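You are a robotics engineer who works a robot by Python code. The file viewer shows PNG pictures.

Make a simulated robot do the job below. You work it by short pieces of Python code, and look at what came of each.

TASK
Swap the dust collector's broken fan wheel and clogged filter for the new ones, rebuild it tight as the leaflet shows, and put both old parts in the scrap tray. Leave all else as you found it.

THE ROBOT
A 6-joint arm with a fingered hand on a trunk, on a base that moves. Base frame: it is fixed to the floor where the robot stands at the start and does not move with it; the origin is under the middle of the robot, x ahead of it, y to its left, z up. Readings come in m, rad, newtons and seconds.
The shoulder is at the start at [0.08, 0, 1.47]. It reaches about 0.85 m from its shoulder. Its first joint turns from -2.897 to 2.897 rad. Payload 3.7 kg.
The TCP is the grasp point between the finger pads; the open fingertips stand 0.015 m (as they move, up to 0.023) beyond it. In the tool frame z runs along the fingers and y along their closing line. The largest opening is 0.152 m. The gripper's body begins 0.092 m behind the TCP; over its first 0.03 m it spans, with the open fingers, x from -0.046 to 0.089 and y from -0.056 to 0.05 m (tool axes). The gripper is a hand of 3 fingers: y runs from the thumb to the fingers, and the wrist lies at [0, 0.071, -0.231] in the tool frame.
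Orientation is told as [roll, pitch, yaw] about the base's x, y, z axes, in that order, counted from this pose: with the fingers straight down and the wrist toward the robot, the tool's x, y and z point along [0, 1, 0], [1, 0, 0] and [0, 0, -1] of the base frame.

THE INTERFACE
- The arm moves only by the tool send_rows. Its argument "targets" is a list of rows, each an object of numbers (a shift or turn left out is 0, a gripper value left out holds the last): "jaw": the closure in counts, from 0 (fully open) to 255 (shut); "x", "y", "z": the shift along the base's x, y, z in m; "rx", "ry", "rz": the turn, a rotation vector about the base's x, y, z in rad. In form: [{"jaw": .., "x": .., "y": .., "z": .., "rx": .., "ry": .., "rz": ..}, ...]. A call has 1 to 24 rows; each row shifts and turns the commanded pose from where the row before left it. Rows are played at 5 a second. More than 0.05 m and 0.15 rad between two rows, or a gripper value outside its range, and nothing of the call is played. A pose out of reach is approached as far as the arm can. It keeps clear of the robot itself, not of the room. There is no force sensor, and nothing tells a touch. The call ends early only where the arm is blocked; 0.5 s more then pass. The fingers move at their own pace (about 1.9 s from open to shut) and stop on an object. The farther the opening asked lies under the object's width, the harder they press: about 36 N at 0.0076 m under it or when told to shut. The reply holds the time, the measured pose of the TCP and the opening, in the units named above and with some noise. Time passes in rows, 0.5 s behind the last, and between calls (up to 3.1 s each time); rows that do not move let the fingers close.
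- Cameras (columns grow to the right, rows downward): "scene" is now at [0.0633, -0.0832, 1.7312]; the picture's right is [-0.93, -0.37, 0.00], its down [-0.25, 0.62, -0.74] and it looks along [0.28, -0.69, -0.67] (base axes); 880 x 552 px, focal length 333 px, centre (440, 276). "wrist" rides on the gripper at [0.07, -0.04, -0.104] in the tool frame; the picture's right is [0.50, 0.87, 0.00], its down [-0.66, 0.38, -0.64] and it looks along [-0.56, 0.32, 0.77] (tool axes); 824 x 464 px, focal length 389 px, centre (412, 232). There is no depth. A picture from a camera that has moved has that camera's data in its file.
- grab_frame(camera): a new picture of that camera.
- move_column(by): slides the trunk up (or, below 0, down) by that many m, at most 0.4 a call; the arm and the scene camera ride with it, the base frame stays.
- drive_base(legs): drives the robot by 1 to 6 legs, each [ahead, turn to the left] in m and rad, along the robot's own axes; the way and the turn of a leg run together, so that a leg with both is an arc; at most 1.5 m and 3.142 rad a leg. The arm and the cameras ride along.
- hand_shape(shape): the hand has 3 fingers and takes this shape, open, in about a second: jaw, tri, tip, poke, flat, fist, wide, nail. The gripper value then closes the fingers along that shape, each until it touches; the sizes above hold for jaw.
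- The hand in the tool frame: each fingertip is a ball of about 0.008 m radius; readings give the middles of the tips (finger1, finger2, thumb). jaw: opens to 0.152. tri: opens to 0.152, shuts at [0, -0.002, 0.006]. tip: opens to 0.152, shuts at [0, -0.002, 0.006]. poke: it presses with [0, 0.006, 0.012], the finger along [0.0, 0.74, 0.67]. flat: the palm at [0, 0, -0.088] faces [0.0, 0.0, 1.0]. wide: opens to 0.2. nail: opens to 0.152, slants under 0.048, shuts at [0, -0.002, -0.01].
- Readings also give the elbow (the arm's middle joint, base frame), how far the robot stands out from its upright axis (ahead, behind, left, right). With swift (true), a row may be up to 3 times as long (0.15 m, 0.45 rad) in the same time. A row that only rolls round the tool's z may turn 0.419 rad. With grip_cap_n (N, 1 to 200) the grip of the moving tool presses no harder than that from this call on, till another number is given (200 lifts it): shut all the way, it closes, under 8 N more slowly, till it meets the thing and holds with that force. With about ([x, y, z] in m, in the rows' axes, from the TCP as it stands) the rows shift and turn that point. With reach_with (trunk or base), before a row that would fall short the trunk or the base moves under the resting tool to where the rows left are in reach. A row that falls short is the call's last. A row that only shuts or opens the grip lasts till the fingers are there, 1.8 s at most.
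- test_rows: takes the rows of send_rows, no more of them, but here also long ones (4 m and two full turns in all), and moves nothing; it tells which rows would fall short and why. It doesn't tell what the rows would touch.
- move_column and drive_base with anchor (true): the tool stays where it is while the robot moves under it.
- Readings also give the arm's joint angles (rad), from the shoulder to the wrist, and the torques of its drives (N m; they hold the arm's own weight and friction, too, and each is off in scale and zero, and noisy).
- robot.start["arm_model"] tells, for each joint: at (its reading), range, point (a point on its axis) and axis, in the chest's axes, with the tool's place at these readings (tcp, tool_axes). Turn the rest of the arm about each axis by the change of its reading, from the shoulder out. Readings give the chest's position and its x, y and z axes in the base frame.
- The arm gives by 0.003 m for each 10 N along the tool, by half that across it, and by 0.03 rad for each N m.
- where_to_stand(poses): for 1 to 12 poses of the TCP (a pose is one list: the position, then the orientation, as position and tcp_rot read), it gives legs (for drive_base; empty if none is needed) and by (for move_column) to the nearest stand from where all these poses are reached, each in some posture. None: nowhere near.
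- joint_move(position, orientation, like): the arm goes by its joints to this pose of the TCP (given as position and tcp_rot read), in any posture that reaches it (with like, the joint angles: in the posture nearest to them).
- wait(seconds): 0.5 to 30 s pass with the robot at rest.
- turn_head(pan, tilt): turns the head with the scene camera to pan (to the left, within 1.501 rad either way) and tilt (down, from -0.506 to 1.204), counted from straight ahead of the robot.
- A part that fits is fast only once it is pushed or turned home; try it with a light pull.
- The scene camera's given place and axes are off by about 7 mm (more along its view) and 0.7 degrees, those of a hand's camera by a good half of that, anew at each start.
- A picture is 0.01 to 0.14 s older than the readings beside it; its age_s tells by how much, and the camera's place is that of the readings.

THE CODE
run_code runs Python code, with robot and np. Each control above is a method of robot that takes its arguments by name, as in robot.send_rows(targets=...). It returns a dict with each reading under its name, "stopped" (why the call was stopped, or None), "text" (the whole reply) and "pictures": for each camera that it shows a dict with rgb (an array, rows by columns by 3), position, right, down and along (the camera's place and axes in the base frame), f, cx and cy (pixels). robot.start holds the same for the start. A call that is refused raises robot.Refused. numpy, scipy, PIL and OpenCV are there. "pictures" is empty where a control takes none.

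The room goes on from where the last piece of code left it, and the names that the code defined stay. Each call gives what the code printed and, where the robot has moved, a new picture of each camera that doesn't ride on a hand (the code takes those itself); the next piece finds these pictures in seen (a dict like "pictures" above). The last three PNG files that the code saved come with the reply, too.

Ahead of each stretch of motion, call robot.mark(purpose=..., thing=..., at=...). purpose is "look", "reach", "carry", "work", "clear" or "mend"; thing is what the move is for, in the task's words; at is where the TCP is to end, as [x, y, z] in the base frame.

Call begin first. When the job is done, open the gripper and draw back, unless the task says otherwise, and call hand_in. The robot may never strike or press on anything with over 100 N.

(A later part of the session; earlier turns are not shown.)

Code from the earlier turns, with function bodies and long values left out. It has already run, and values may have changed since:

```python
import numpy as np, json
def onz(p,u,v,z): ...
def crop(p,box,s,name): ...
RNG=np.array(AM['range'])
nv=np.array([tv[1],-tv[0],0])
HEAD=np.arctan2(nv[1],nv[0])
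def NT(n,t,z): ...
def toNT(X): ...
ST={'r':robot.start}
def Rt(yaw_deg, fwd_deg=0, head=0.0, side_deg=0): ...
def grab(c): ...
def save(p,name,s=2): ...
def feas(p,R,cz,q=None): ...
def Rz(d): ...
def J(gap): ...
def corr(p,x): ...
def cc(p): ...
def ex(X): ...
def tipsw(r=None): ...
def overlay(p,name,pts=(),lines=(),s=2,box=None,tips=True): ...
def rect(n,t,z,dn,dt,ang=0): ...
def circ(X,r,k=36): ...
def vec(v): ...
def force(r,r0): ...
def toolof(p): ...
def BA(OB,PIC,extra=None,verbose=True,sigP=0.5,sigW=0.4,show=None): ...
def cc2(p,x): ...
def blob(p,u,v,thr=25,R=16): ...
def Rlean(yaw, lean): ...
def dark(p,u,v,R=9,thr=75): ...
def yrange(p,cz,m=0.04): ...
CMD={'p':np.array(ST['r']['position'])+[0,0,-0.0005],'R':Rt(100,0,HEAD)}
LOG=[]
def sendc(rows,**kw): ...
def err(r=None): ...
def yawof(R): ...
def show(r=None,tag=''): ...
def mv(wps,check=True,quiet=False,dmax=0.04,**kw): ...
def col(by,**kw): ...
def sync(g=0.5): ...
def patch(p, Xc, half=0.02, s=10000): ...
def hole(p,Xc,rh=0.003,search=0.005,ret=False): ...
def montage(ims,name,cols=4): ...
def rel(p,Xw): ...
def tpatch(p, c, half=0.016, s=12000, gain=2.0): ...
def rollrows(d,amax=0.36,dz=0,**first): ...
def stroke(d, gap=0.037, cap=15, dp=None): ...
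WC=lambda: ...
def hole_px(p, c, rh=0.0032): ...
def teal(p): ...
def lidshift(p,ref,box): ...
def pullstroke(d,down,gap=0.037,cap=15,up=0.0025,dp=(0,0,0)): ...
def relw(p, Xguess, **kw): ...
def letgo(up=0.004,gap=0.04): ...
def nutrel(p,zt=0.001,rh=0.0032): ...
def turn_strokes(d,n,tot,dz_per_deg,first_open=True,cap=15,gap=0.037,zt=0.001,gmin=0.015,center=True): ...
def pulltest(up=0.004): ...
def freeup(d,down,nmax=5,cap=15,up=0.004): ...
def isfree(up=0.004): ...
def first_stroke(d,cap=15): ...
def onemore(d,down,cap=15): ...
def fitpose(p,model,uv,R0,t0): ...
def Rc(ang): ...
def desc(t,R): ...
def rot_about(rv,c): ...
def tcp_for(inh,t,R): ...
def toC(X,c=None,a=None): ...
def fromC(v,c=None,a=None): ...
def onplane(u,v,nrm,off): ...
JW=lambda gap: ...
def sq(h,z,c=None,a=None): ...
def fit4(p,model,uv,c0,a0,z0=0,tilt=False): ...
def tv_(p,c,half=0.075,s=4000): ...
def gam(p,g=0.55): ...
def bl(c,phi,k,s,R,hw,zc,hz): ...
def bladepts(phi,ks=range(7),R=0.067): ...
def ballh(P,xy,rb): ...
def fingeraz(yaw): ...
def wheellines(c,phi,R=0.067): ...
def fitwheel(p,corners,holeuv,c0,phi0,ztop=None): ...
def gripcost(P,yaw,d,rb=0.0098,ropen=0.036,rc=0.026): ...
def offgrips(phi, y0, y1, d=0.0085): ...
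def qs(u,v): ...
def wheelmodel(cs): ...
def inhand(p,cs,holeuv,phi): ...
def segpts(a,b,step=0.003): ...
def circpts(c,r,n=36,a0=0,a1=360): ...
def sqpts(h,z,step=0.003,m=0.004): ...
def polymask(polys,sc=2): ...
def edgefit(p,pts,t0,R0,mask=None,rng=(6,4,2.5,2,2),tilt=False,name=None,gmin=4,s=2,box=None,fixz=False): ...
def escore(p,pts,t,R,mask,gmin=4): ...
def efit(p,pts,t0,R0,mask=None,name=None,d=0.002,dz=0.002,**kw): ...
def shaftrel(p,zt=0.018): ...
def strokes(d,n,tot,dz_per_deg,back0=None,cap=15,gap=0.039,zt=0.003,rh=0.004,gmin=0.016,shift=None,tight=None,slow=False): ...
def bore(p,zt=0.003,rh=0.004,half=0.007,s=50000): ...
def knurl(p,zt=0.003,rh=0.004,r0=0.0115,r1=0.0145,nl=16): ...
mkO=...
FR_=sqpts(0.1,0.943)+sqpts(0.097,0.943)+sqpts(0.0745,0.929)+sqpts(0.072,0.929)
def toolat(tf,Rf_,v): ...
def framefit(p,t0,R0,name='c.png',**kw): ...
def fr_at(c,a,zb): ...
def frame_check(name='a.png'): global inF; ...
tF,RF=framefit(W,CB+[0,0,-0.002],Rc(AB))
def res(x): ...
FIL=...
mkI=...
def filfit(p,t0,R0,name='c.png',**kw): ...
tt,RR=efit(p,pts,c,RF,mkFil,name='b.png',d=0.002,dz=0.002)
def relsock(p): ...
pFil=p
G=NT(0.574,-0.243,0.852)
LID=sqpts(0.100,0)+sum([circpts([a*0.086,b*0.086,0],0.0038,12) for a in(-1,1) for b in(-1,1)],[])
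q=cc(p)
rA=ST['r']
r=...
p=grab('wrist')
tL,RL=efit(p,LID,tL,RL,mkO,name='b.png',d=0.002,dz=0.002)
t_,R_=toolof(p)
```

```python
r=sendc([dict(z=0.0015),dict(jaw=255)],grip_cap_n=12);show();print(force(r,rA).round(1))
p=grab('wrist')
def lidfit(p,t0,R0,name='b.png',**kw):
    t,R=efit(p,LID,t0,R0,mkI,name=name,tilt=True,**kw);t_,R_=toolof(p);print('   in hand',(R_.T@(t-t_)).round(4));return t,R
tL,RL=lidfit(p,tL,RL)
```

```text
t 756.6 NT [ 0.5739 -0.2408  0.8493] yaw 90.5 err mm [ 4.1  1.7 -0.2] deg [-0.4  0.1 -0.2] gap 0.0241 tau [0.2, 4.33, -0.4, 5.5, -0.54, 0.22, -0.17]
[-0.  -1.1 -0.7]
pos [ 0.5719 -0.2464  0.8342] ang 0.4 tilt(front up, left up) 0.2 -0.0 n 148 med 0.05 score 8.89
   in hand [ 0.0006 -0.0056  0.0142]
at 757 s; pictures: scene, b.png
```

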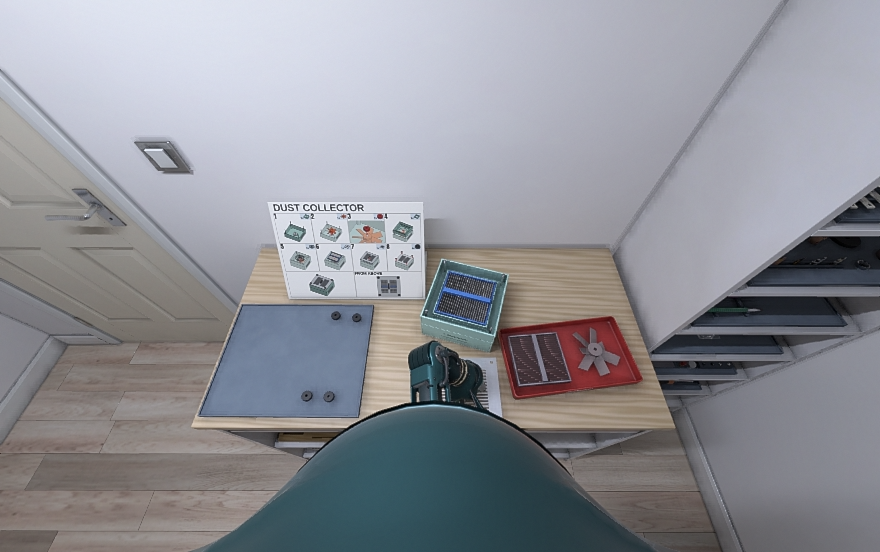

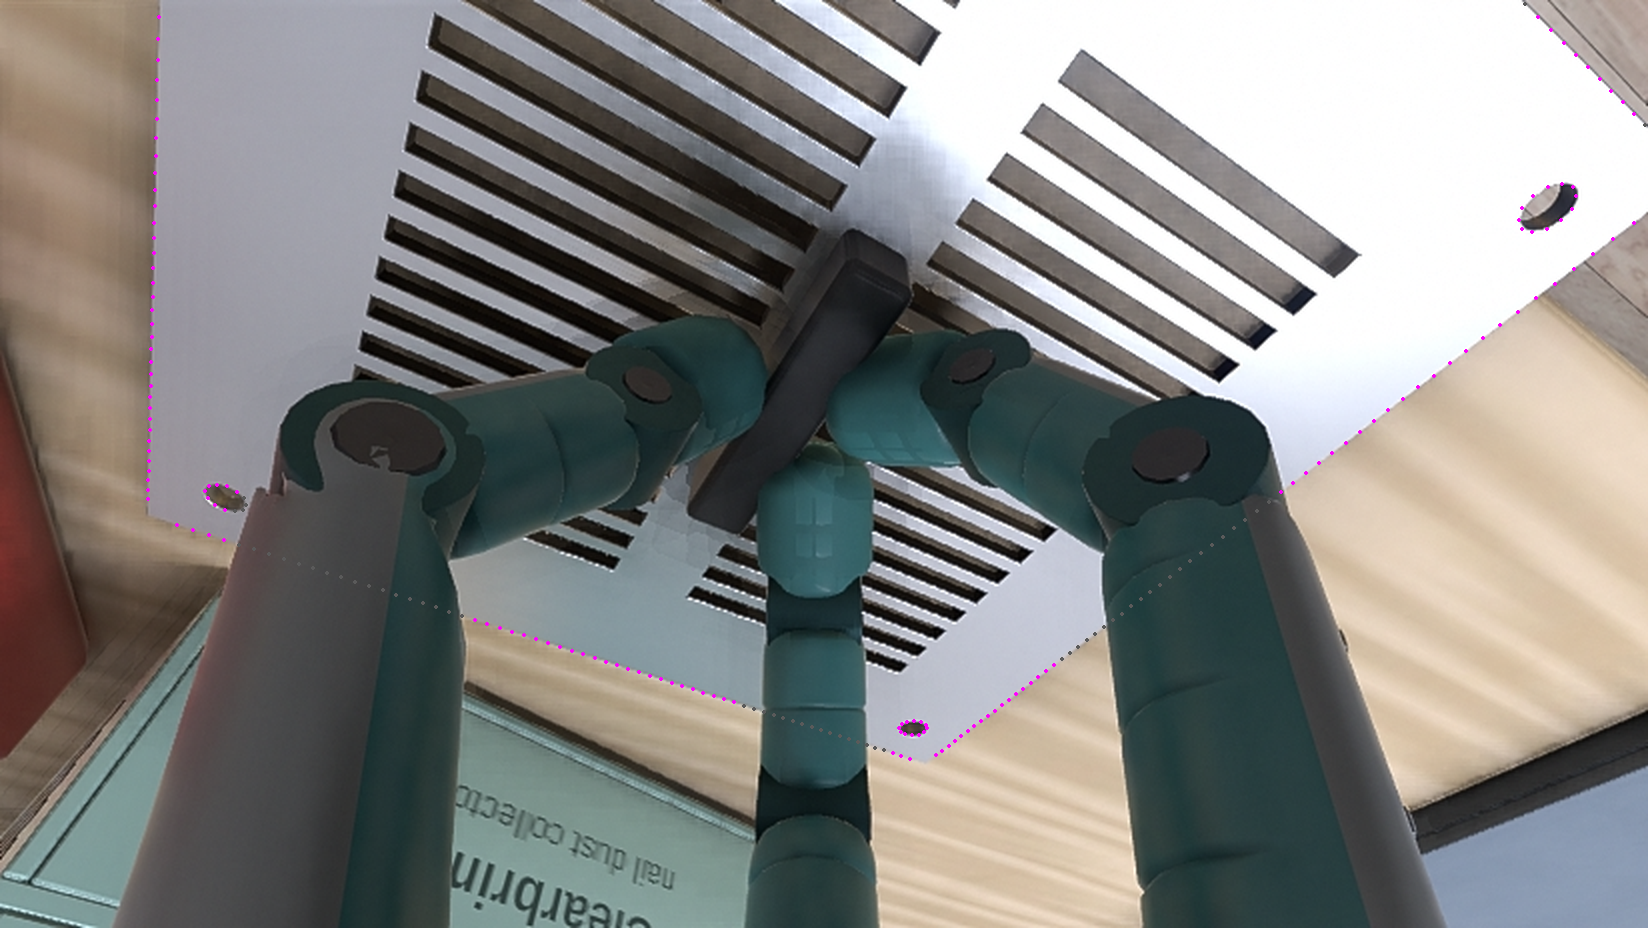

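```python
print(ST['r']['fingertips'])
for i,(P,R,r) in enumerate(LOG):
    y=yawof(R);n=toNT(P)
    if (abs(n[0]-0.575)<0.03 and abs(n[1]+0.243)<0.02 and n[2]<0.9) or (abs(n[0]-0.81)<0.02 and abs(n[1]+0.26)<0.02 and 0.955<n[2]<1.0 and y<80): print(i,r['t'],toNT(r['position']),round(y,1),r['finger_gap'],r['fingertips'])
crop(p,(300,100,520,300),5,'a.png')
```

```text
[[0.0103, 0.0054, 0.002], [-0.0102, 0.0064, 0.0023], [0.0002, -0.0179, 0.0037]]
97 414.6 [ 0.809  -0.2586  1.0025] 73.0 0.0507 [[0.0292, 0.0173, 0.0063], [-0.0285, 0.0174, 0.006], [0.0003, -0.0329, 0.0064]]
98 415.9 [ 0.8121 -0.2569  0.9627] 73.0 0.0444 [[0.0265, 0.0152, 0.0063], [-0.0256, 0.0153, 0.0068], [0.0006, -0.0311, 0.0058]]
99 418.0 [ 0.8135 -0.2576  0.9626] 73.0 0.0149 [[0.0118, 0.0074, 0.0064], [-0.0093, 0.005, 0.0079], [-0.0004, -0.0211, 0.0067]]
100 419.3 [ 0.8114 -0.2573  0.9832] 73.0 0.014 [[0.0073, 0.0036, 0.003], [-0.0062, 0.0048, 0.0049], [-0.0002, -0.0202, 0.0066]]
101 420.6 [ 0.813  -0.2561  0.9936] 73.0 0.0139 [[0.0073, 0.0036, 0.003], [-0.0057, 0.0034, 0.005], [-0.0002, -0.0202, 0.0066]]
102 424.3 [ 0.574  -0.2419  0.8796] 90.8 0.0139 [[0.0073, 0.0036, 0.003], [-0.0057, 0.0034, 0.005], [-0.0002, -0.0202, 0.0066]]
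103 425.5 [ 0.5731 -0.242   0.8515] 90.8 0.014 [[0.0057, 0.0038, 0.0034], [-0.0057, 0.0034, 0.005], [-0.0002, -0.0202, 0.0066]]
104 427.1 [ 0.5734 -0.2426  0.8514] 90.8 0.0458 [[0.0268, 0.0157, 0.0058], [-0.0275, 0.0151, 0.0064], [0.0004, -0.031, 0.0064]]
105 428.1 [ 0.5725 -0.2438  0.8957] 90.8 0.0458 [[0.0268, 0.0157, 0.0058], [-0.0275, 0.0151, 0.0064], [0.0004, -0.031, 0.0064]]
243 752.6 [ 0.5756 -0.2441  0.8914] 90.7 0.0392 [[0.025, 0.014, 0.0056], [-0.024, 0.0139, 0.0065], [-0.0005, -0.0281, 0.0062]]
244 753.8 [ 0.5754 -0.2418  0.8535] 90.7 0.0326 [[0.0185, 0.0101, 0.004], [-0.0166, 0.0099, 0.0044], [-0.0001, -0.0239, 0.0052]]
245 754.5 [ 0.5734 -0.2409  0.8513] 90.7 0.0335 [[0.0211, 0.0122, 0.0055], [-0.0199, 0.0116, 0.0062], [-0.0004, -0.0253, 0.0055]]
246 755.1 [ 0.573  -0.2411  0.8485] 90.7 0.0335 [[0.0211, 0.0122, 0.0055], [-0.0199, 0.0116, 0.0062], [-0.0004, -0.0253, 0.0055]]
247 755.3 [ 0.5731 -0.241   0.8483] 90.7 0.0338 [[0.0211, 0.0122, 0.0055], [-0.0199, 0.0116, 0.0062], [-0.0004, -0.0253, 0.0055]]
248 756.6 [ 0.5739 -0.2408  0.8493] 90.7 0.0241 [[0.0103, 0.0054, 0.002], [-0.0102, 0.0064, 0.0023], [0.0002, -0.0179, 0.0037]]
at 757 s; pictures: a.png
```

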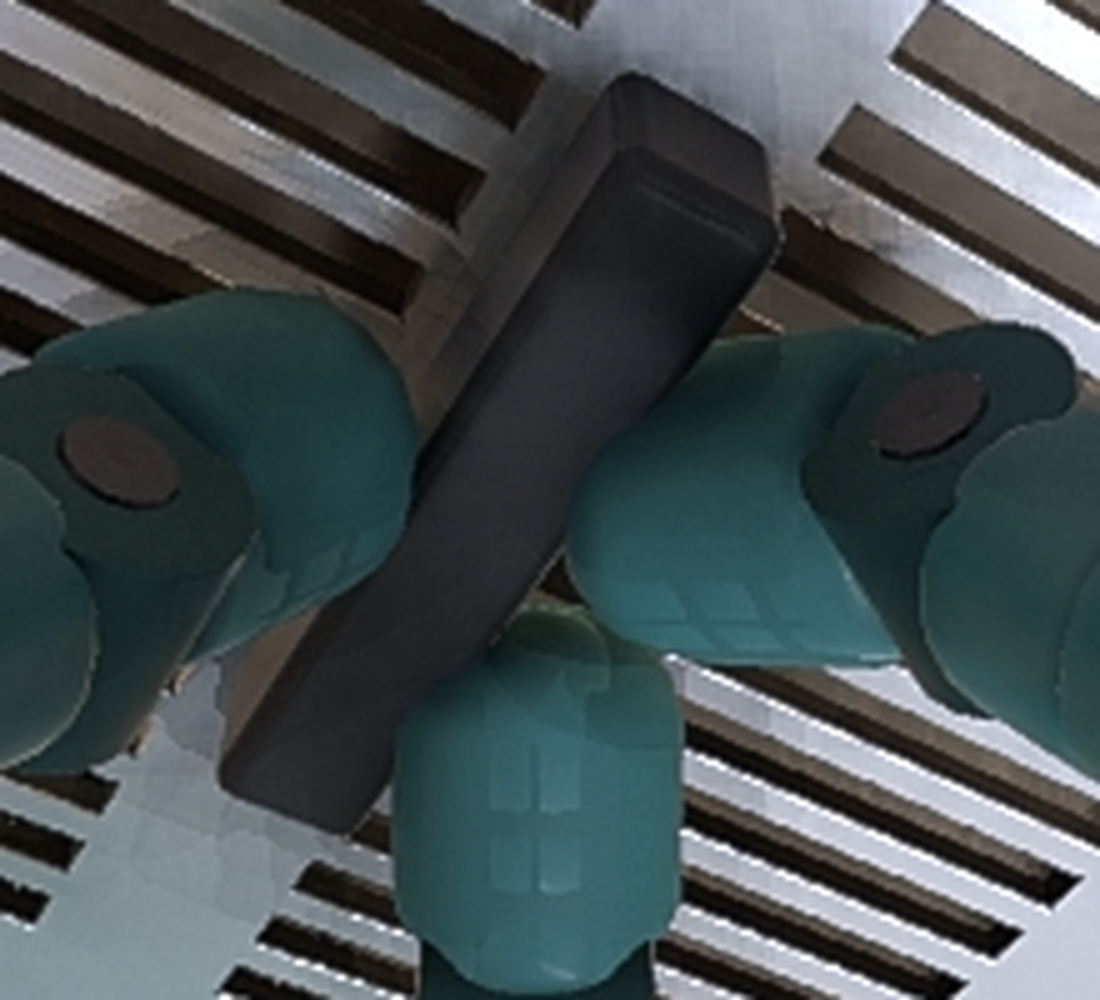

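```python
for i in range(3):
    r=sendc([dict(z=0.0015),dict()]);show();print(r['fingertips'],force(r,rA).round(1))
    if r['finger_gap']<0.016: break
p=grab('wrist');tL,RL=lidfit(p,tL,RL)
```

```text
t 757.5 NT [ 0.5731 -0.2404  0.8506] yaw 90.5 err mm [ 3.3  2.1 -0.4] deg [-0.3  0.1 -0.2] gap 0.0232 tau [0.1, 5.76, -0.13, 6.16, -0.73, 0.21, -0.12]
[[0.0103, 0.0054, 0.002], [-0.0102, 0.0064, 0.0023], [-0.0007, -0.0181, 0.0055]] [ 0.3 -1.   2.1]
 t 758.4 NT [ 0.5737 -0.24    0.8506] yaw 90.5 err mm [ 3.9  2.5 -1.9] deg [-0.3  0.1 -0.2] gap 0.0233 tau [-0.01, 5.79, -0.18, 6.18, -0.73, 0.16, -0.15]
[[0.0103, 0.0054, 0.002], [-0.0098, 0.0061, 0.0031], [-0.0007, -0.0181, 0.0055]] [ 0.1 -0.9  2.6]
 t 759.3 NT [ 0.5747 -0.2423  0.852 ] yaw 90.5 err mm [ 4.9  0.2 -2. ] deg [-0.3  0.1 -0.2] gap 0.0239 tau [-0.15, 5.28, -0.31, 6.12, -0.76, 0.16, -0.18]
[[0.0103, 0.0054, 0.002], [-0.01, 0.0059, 0.0019], [-0.0007, -0.0181, 0.0055]] [-0.1 -1.   2.4]
pos [ 0.5741 -0.2477  0.836 ] ang 0.2 tilt(front up, left up) -0.3 1.6 n 146 med 0.02 score 8.91
   in hand [ 0.0005 -0.0052  0.0153]
at 759 s; pictures: scene, b.png
```

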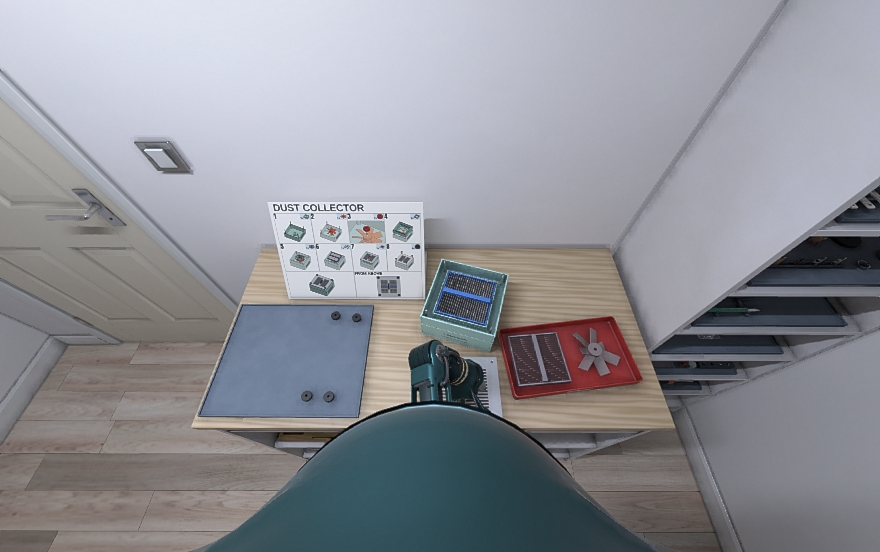

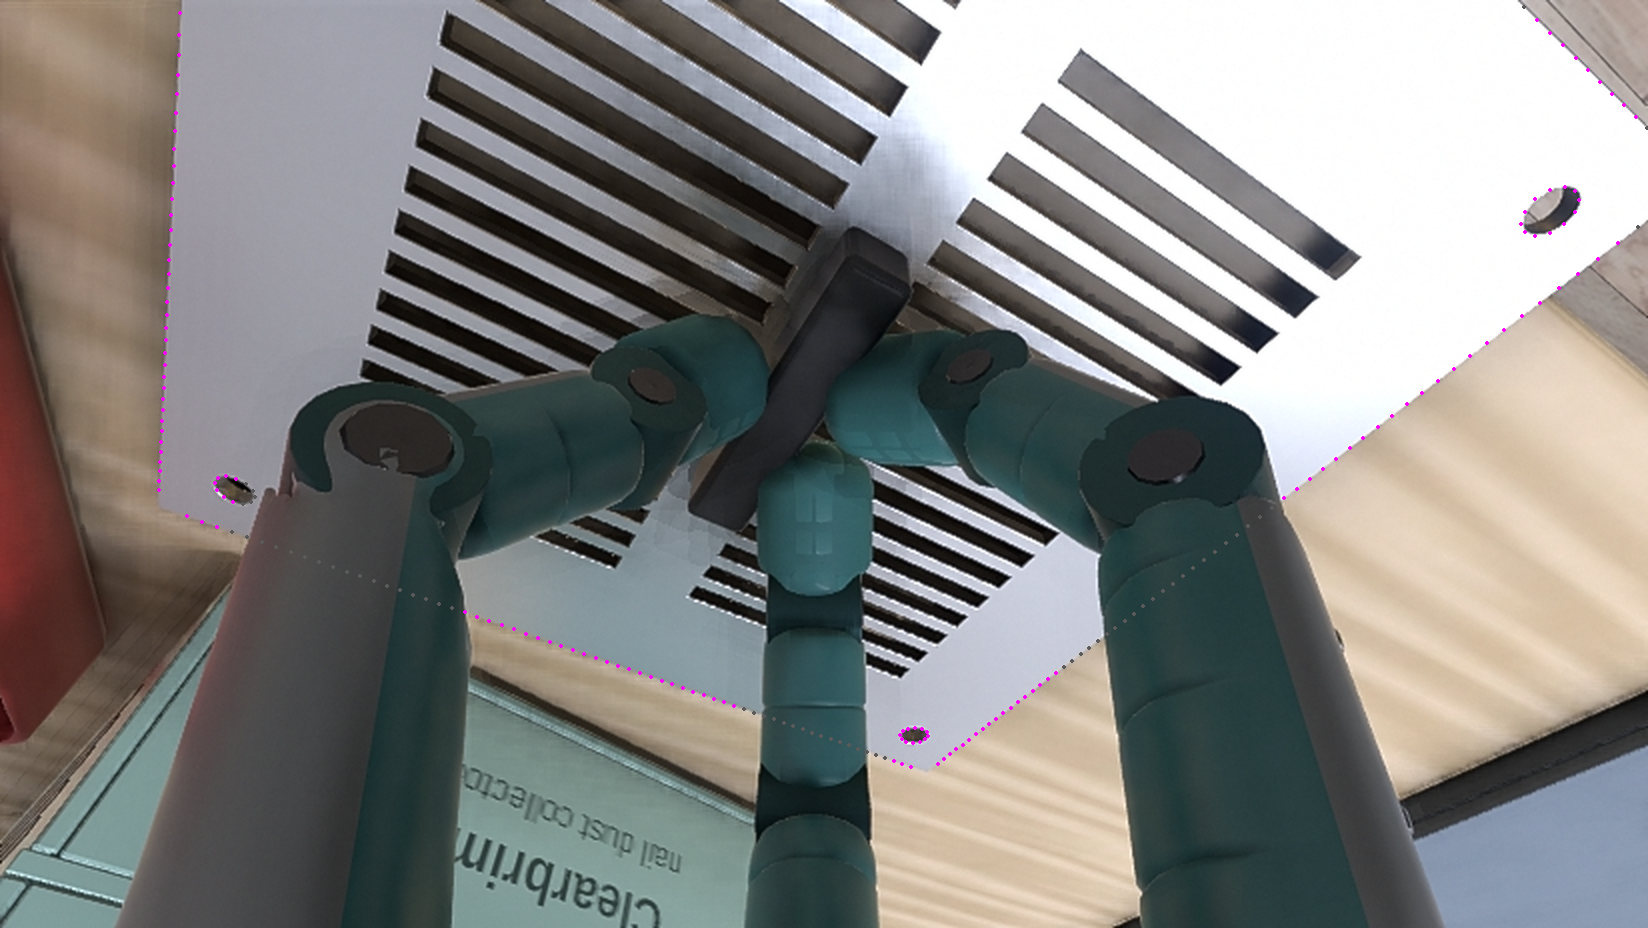

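```python
robot.mark(purpose='carry',thing='lid',at=list(map(float,NT(0.811,-0.257,0.962))))
mv([dict(p=CMD['p']+NT(0,0,0.012),d=0.006),dict(p=CMD['p']+NT(0.0,0,0.04),d=0.014)]);print(ST['r']['fingertips'])
p=grab('wrist');t_,R_=toolof(p)
tL,RL=lidfit(p,t_+R_@np.array([0.0005,-0.0052,0.0155]),RL)
inL=(R_.T@(tL-t_),R_.T@RL)
```

```text
t 760.6 NT [ 0.5741 -0.2385  0.8953] yaw 90.5 err mm [4.3 4.  1.3] deg [-0.3  0.1 -0.2] gap 0.0239 tau [-0.04, 5.87, -0.24, 6.24, -0.77, 0.26, -0.19]
[[0.0108, 0.0063, 0.0034], [-0.0094, 0.0064, 0.0034], [-0.0007, -0.0181, 0.0055]]
pos [ 0.5727 -0.2455  0.8791] ang 0.1 tilt(front up, left up) -0.7 1.4 n 146 med 0.01 score 9.86
   in hand [ 0.0006 -0.005   0.0153]
at 761 s; pictures: scene, b.png
```

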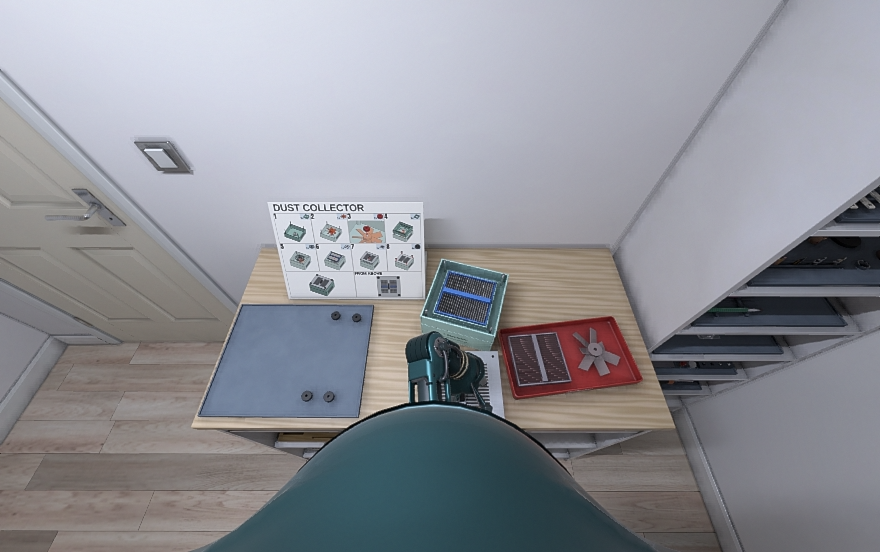

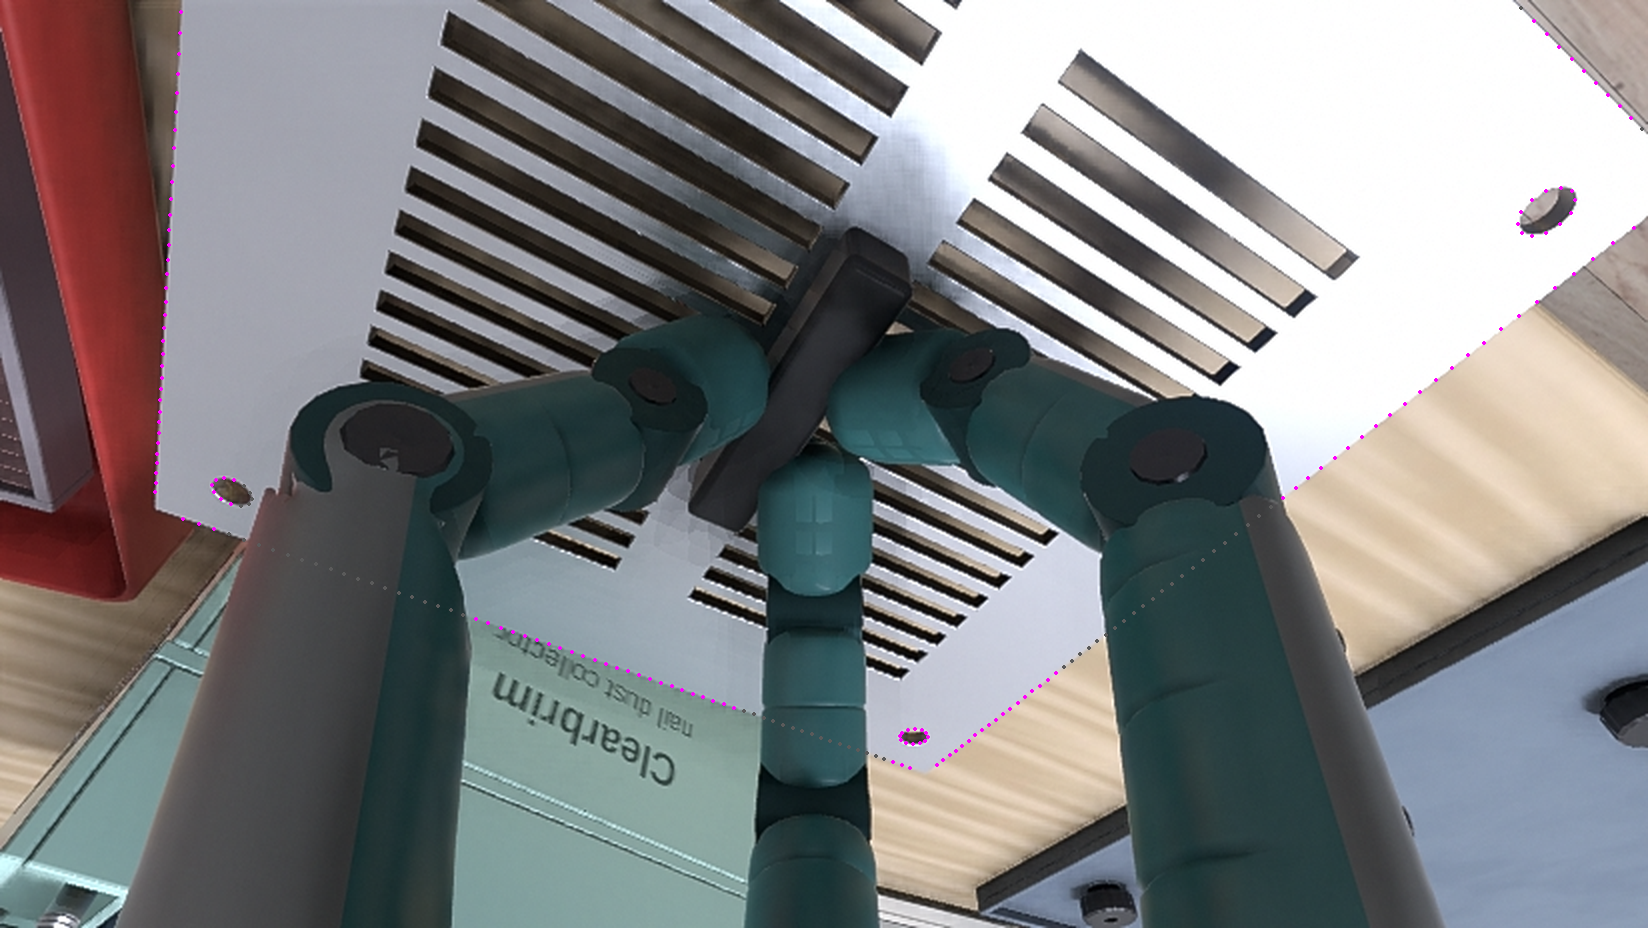

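```python
cz=ST['r']['chest position'][2]
CEN=np.r_[NT(0.8096,-0.2625,0)[:2],0.0]
wA=tcp_for(inL,CEN-0.085*nv+[0,0,0.975],Rc(-16.75));print(toNT(wA['p']),yawof(wA['R']))
for P,y in [(NT(0.570,-0.2425,0.93),90.7),(NT(0.570,-0.2425,0.96),90.7),(NT(0.574,-0.2425,0.975),90.7),(NT(0.578,-0.2425,0.985),90.7),(NT(0.60,-0.245,0.992),90),(NT(0.64,-0.25,0.992),86),(NT(0.68,-0.25,0.992),80)]:
    f_,qq=feas(P,Rt(y,0,HEAD),cz,ST['r']['joint angles']);print(toNT(P),y,f_,np.round(qq,2))
print(feas(wA['p'],wA['R'],cz)[0],RNG)
```

```text
[ 0.7268 -0.2575  0.9901] 73.86812922105622
[ 0.57   -0.2425  0.93  ] 90.7 0.2 [-0.07 -0.1   0.    1.93 -0.72 -1.8  -1.7 ]
[ 0.57   -0.2425  0.96  ] 90.7 0.12 [-0.07 -0.09  0.    2.03 -0.74 -1.89 -1.78]
[ 0.574  -0.2425  0.975 ] 90.7 0.07 [-0.07 -0.06  0.    2.07 -0.76 -1.93 -1.82]
[ 0.578  -0.2425  0.985 ] 90.7 0.05 [-0.07 -0.04  0.    2.08 -0.77 -1.96 -1.85]
[ 0.6   -0.245  0.992] 90 0.04 [-0.05  0.03  0.    2.03 -0.77 -1.97 -1.86]
[ 0.64  -0.25   0.992] 86 0.03 [-0.03  0.15  0.    1.88 -0.77 -1.98 -1.81]
[ 0.68  -0.25   0.992] 80 0.01 [-0.02  0.28  0.    1.69 -0.77 -2.   -1.69]
0.02 [[-2.8623  2.8623]
 [-1.1519  2.1642]
 [ 0.      0.    ]
 [ 0.0349  2.5656]
 [-2.8623  2.8623]
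 [-2.0071  0.9599]
 [-3.002   3.002 ]]
at 761 s; pictures: none, as the robot has not moved
```

```python
wA=tcp_for(inL,CEN-0.085*nv+[0,0,0.971],Rc(-16.75));wA['p']=wA['p']-NT(0.003,0,0)
print(feas(wA['p'],wA['R'],cz)[0])
Rlv=tcp_for(inL,CEN,Rc(0.1))['R']
Rm=tcp_for(inL,CEN,Rc(-6))['R']
mv([dict(p=NT(0.570,-0.2425,0.96),R=Rlv,d=0.025),dict(p=NT(0.576,-0.243,0.983),R=Rlv,d=0.025),dict(p=NT(0.65,-0.25,0.987),R=Rm,d=0.028),dict(**wA,d=0.028)])
p=grab('wrist');t_,R_=toolof(p)
tL,RL=lidfit(p,t_+R_@inL[0],R_@inL[1],d=0.001,dz=0.001)
save(p,'a.png')
```

```text
0.03
 t 763.6 NT [ 0.7246 -0.2531  0.9854] yaw 74.0 err mm [ 0.8  4.5 -0.7] deg [-0.   0.1  0.1] gap 0.022 tau [0.15, 12.94, -0.32, 6.31, -0.8, 0.08, -0.22]
pos [ 0.7233 -0.26    0.9684] ang -16.2 tilt(front up, left up) -1.2 2.8 n 144 med 0.02 score 9.63
   in hand [ 0.0002 -0.0057  0.016 ]
at 764 s; pictures: scene, b.png, a.png
```

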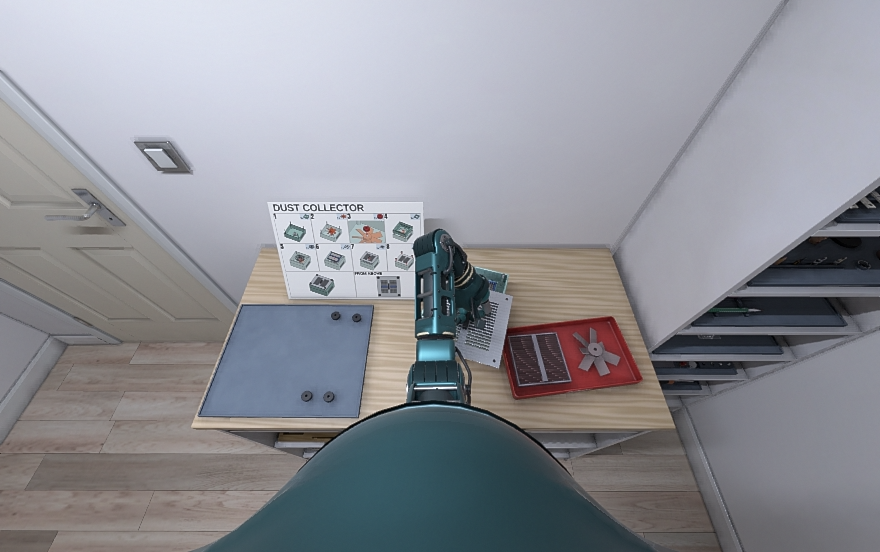

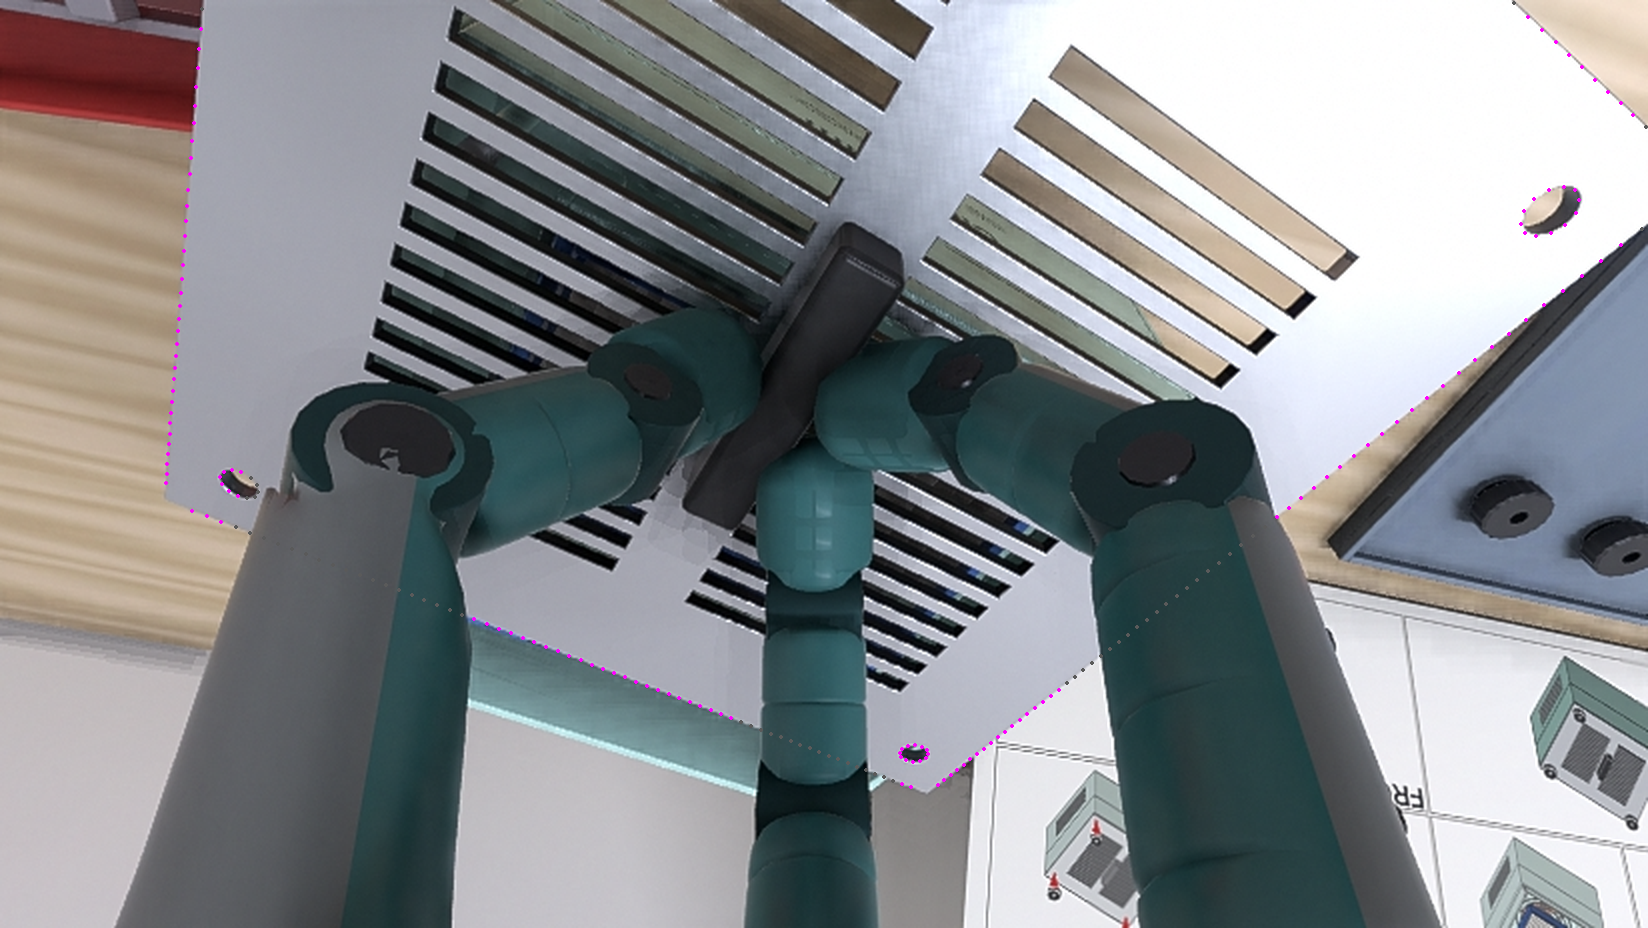

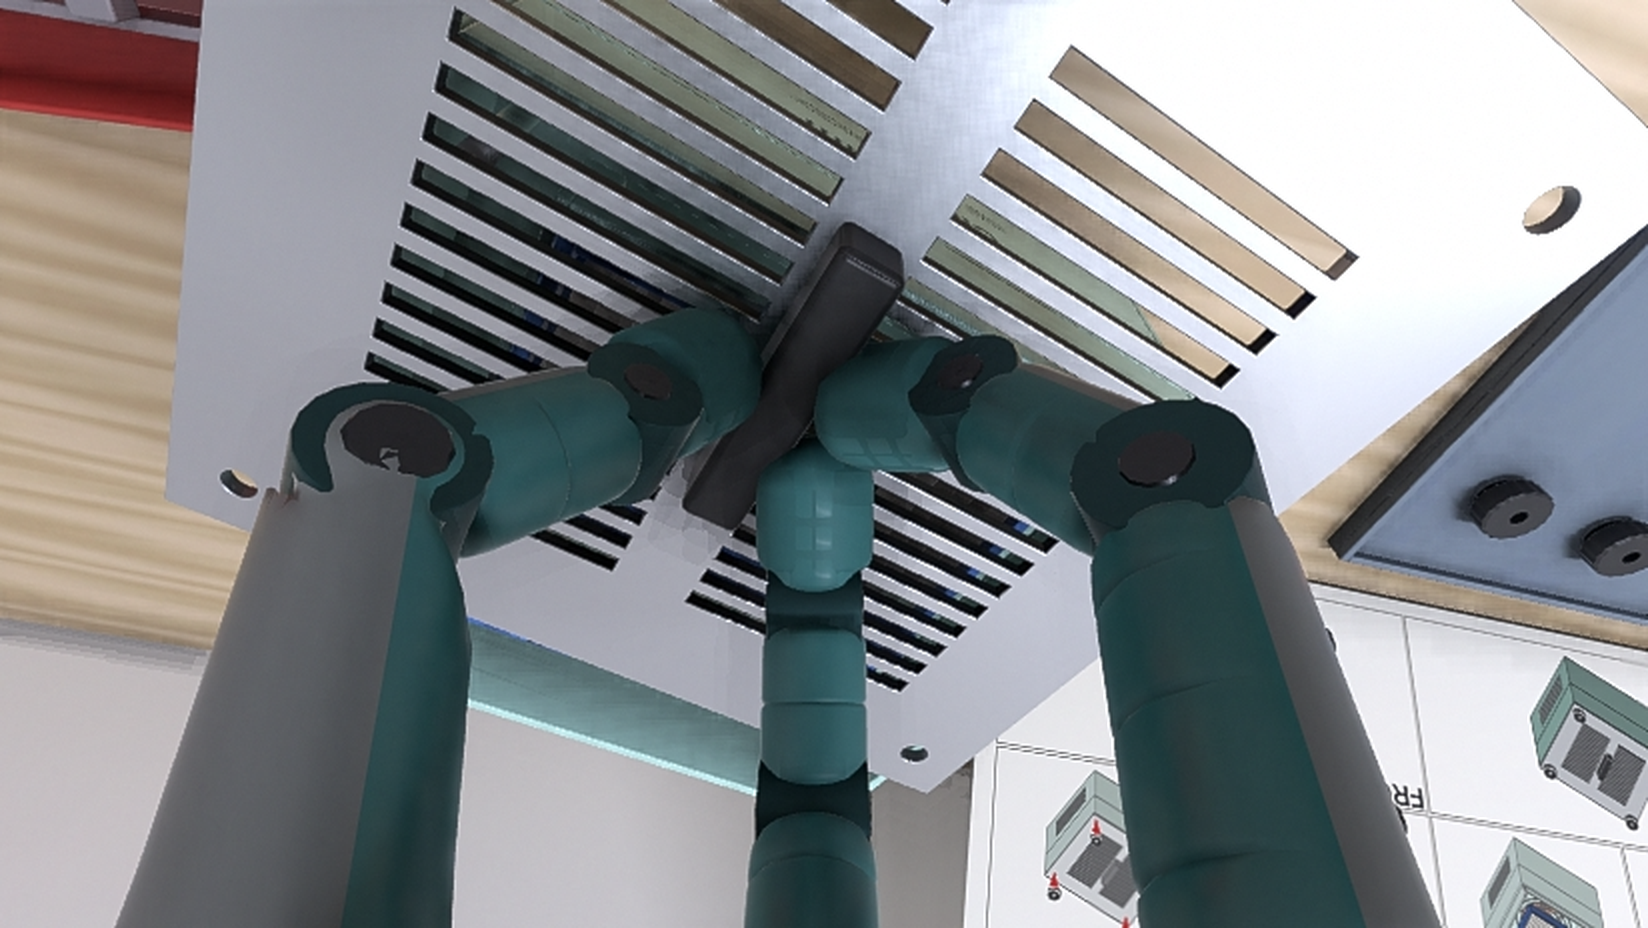

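```python
pts=[(a-[0,0,0.93],d) for a,d in FR_]
tFr,RFr=efit(pFil,pts,tt,RF,mkO,name='b.png',d=0.0015,dz=0.0015)
tFi,RFi=efit(pFil,FIL,tFr-[0,0,0.012],RFr,mkO,name='c.png',d=0.001,dz=0.001)
print('filter rel frame',(RFr.T@(tFi-tFr)*1000).round(1))
q=cc(pFil)
for nm,uv in dict(sFR=(1427,135),sBL=(224,412),sFL=(875,656)).items():
    X=onz(q,*(np.array(uv)/2),tFr[2]+0.026);print(nm,(RFr.T@(X-tFr)*1000).round(1))
def L_(t,R,h,z): return [t+R@np.array([a*h,b*h,z]) for a,b in((1,1),(1,-1),(-1,-1),(-1,1),(1,1))]
lines=[L_(tFr,RFr,0.1,0.013),L_(tFi,RFi,0.07,0.014),L_(tFi,RFi,0.067,0.014)]
overlay(gam(p,0.6),'a.png',pts=[tFr+RFr@np.array([a*.086,b*.086,0.026]) for a in(-1,1) for b in(-1,1)],lines=lines,s=4,box=(200,50,600,420),tips=False)
```

```text
pos [ 0.8094 -0.2623  0.9284] ang -16.8 tilt(front up, left up) -0.0 -0.2 n 352 med 0.46 score 9.99
pos [ 0.8092 -0.2627  0.9162] ang -16.9 tilt(front up, left up) -0.0 -0.2 n 200 med 0.51 score 10.00
filter rel frame [ -0.1  -0.4 -12.2]
sFR [-86.9 -86.1  25.8]
sBL [86.7 88.1 26.2]
sFL [-87.3  87.8  26.3]
at 764 s; pictures: b.png, c.png, a.png
```

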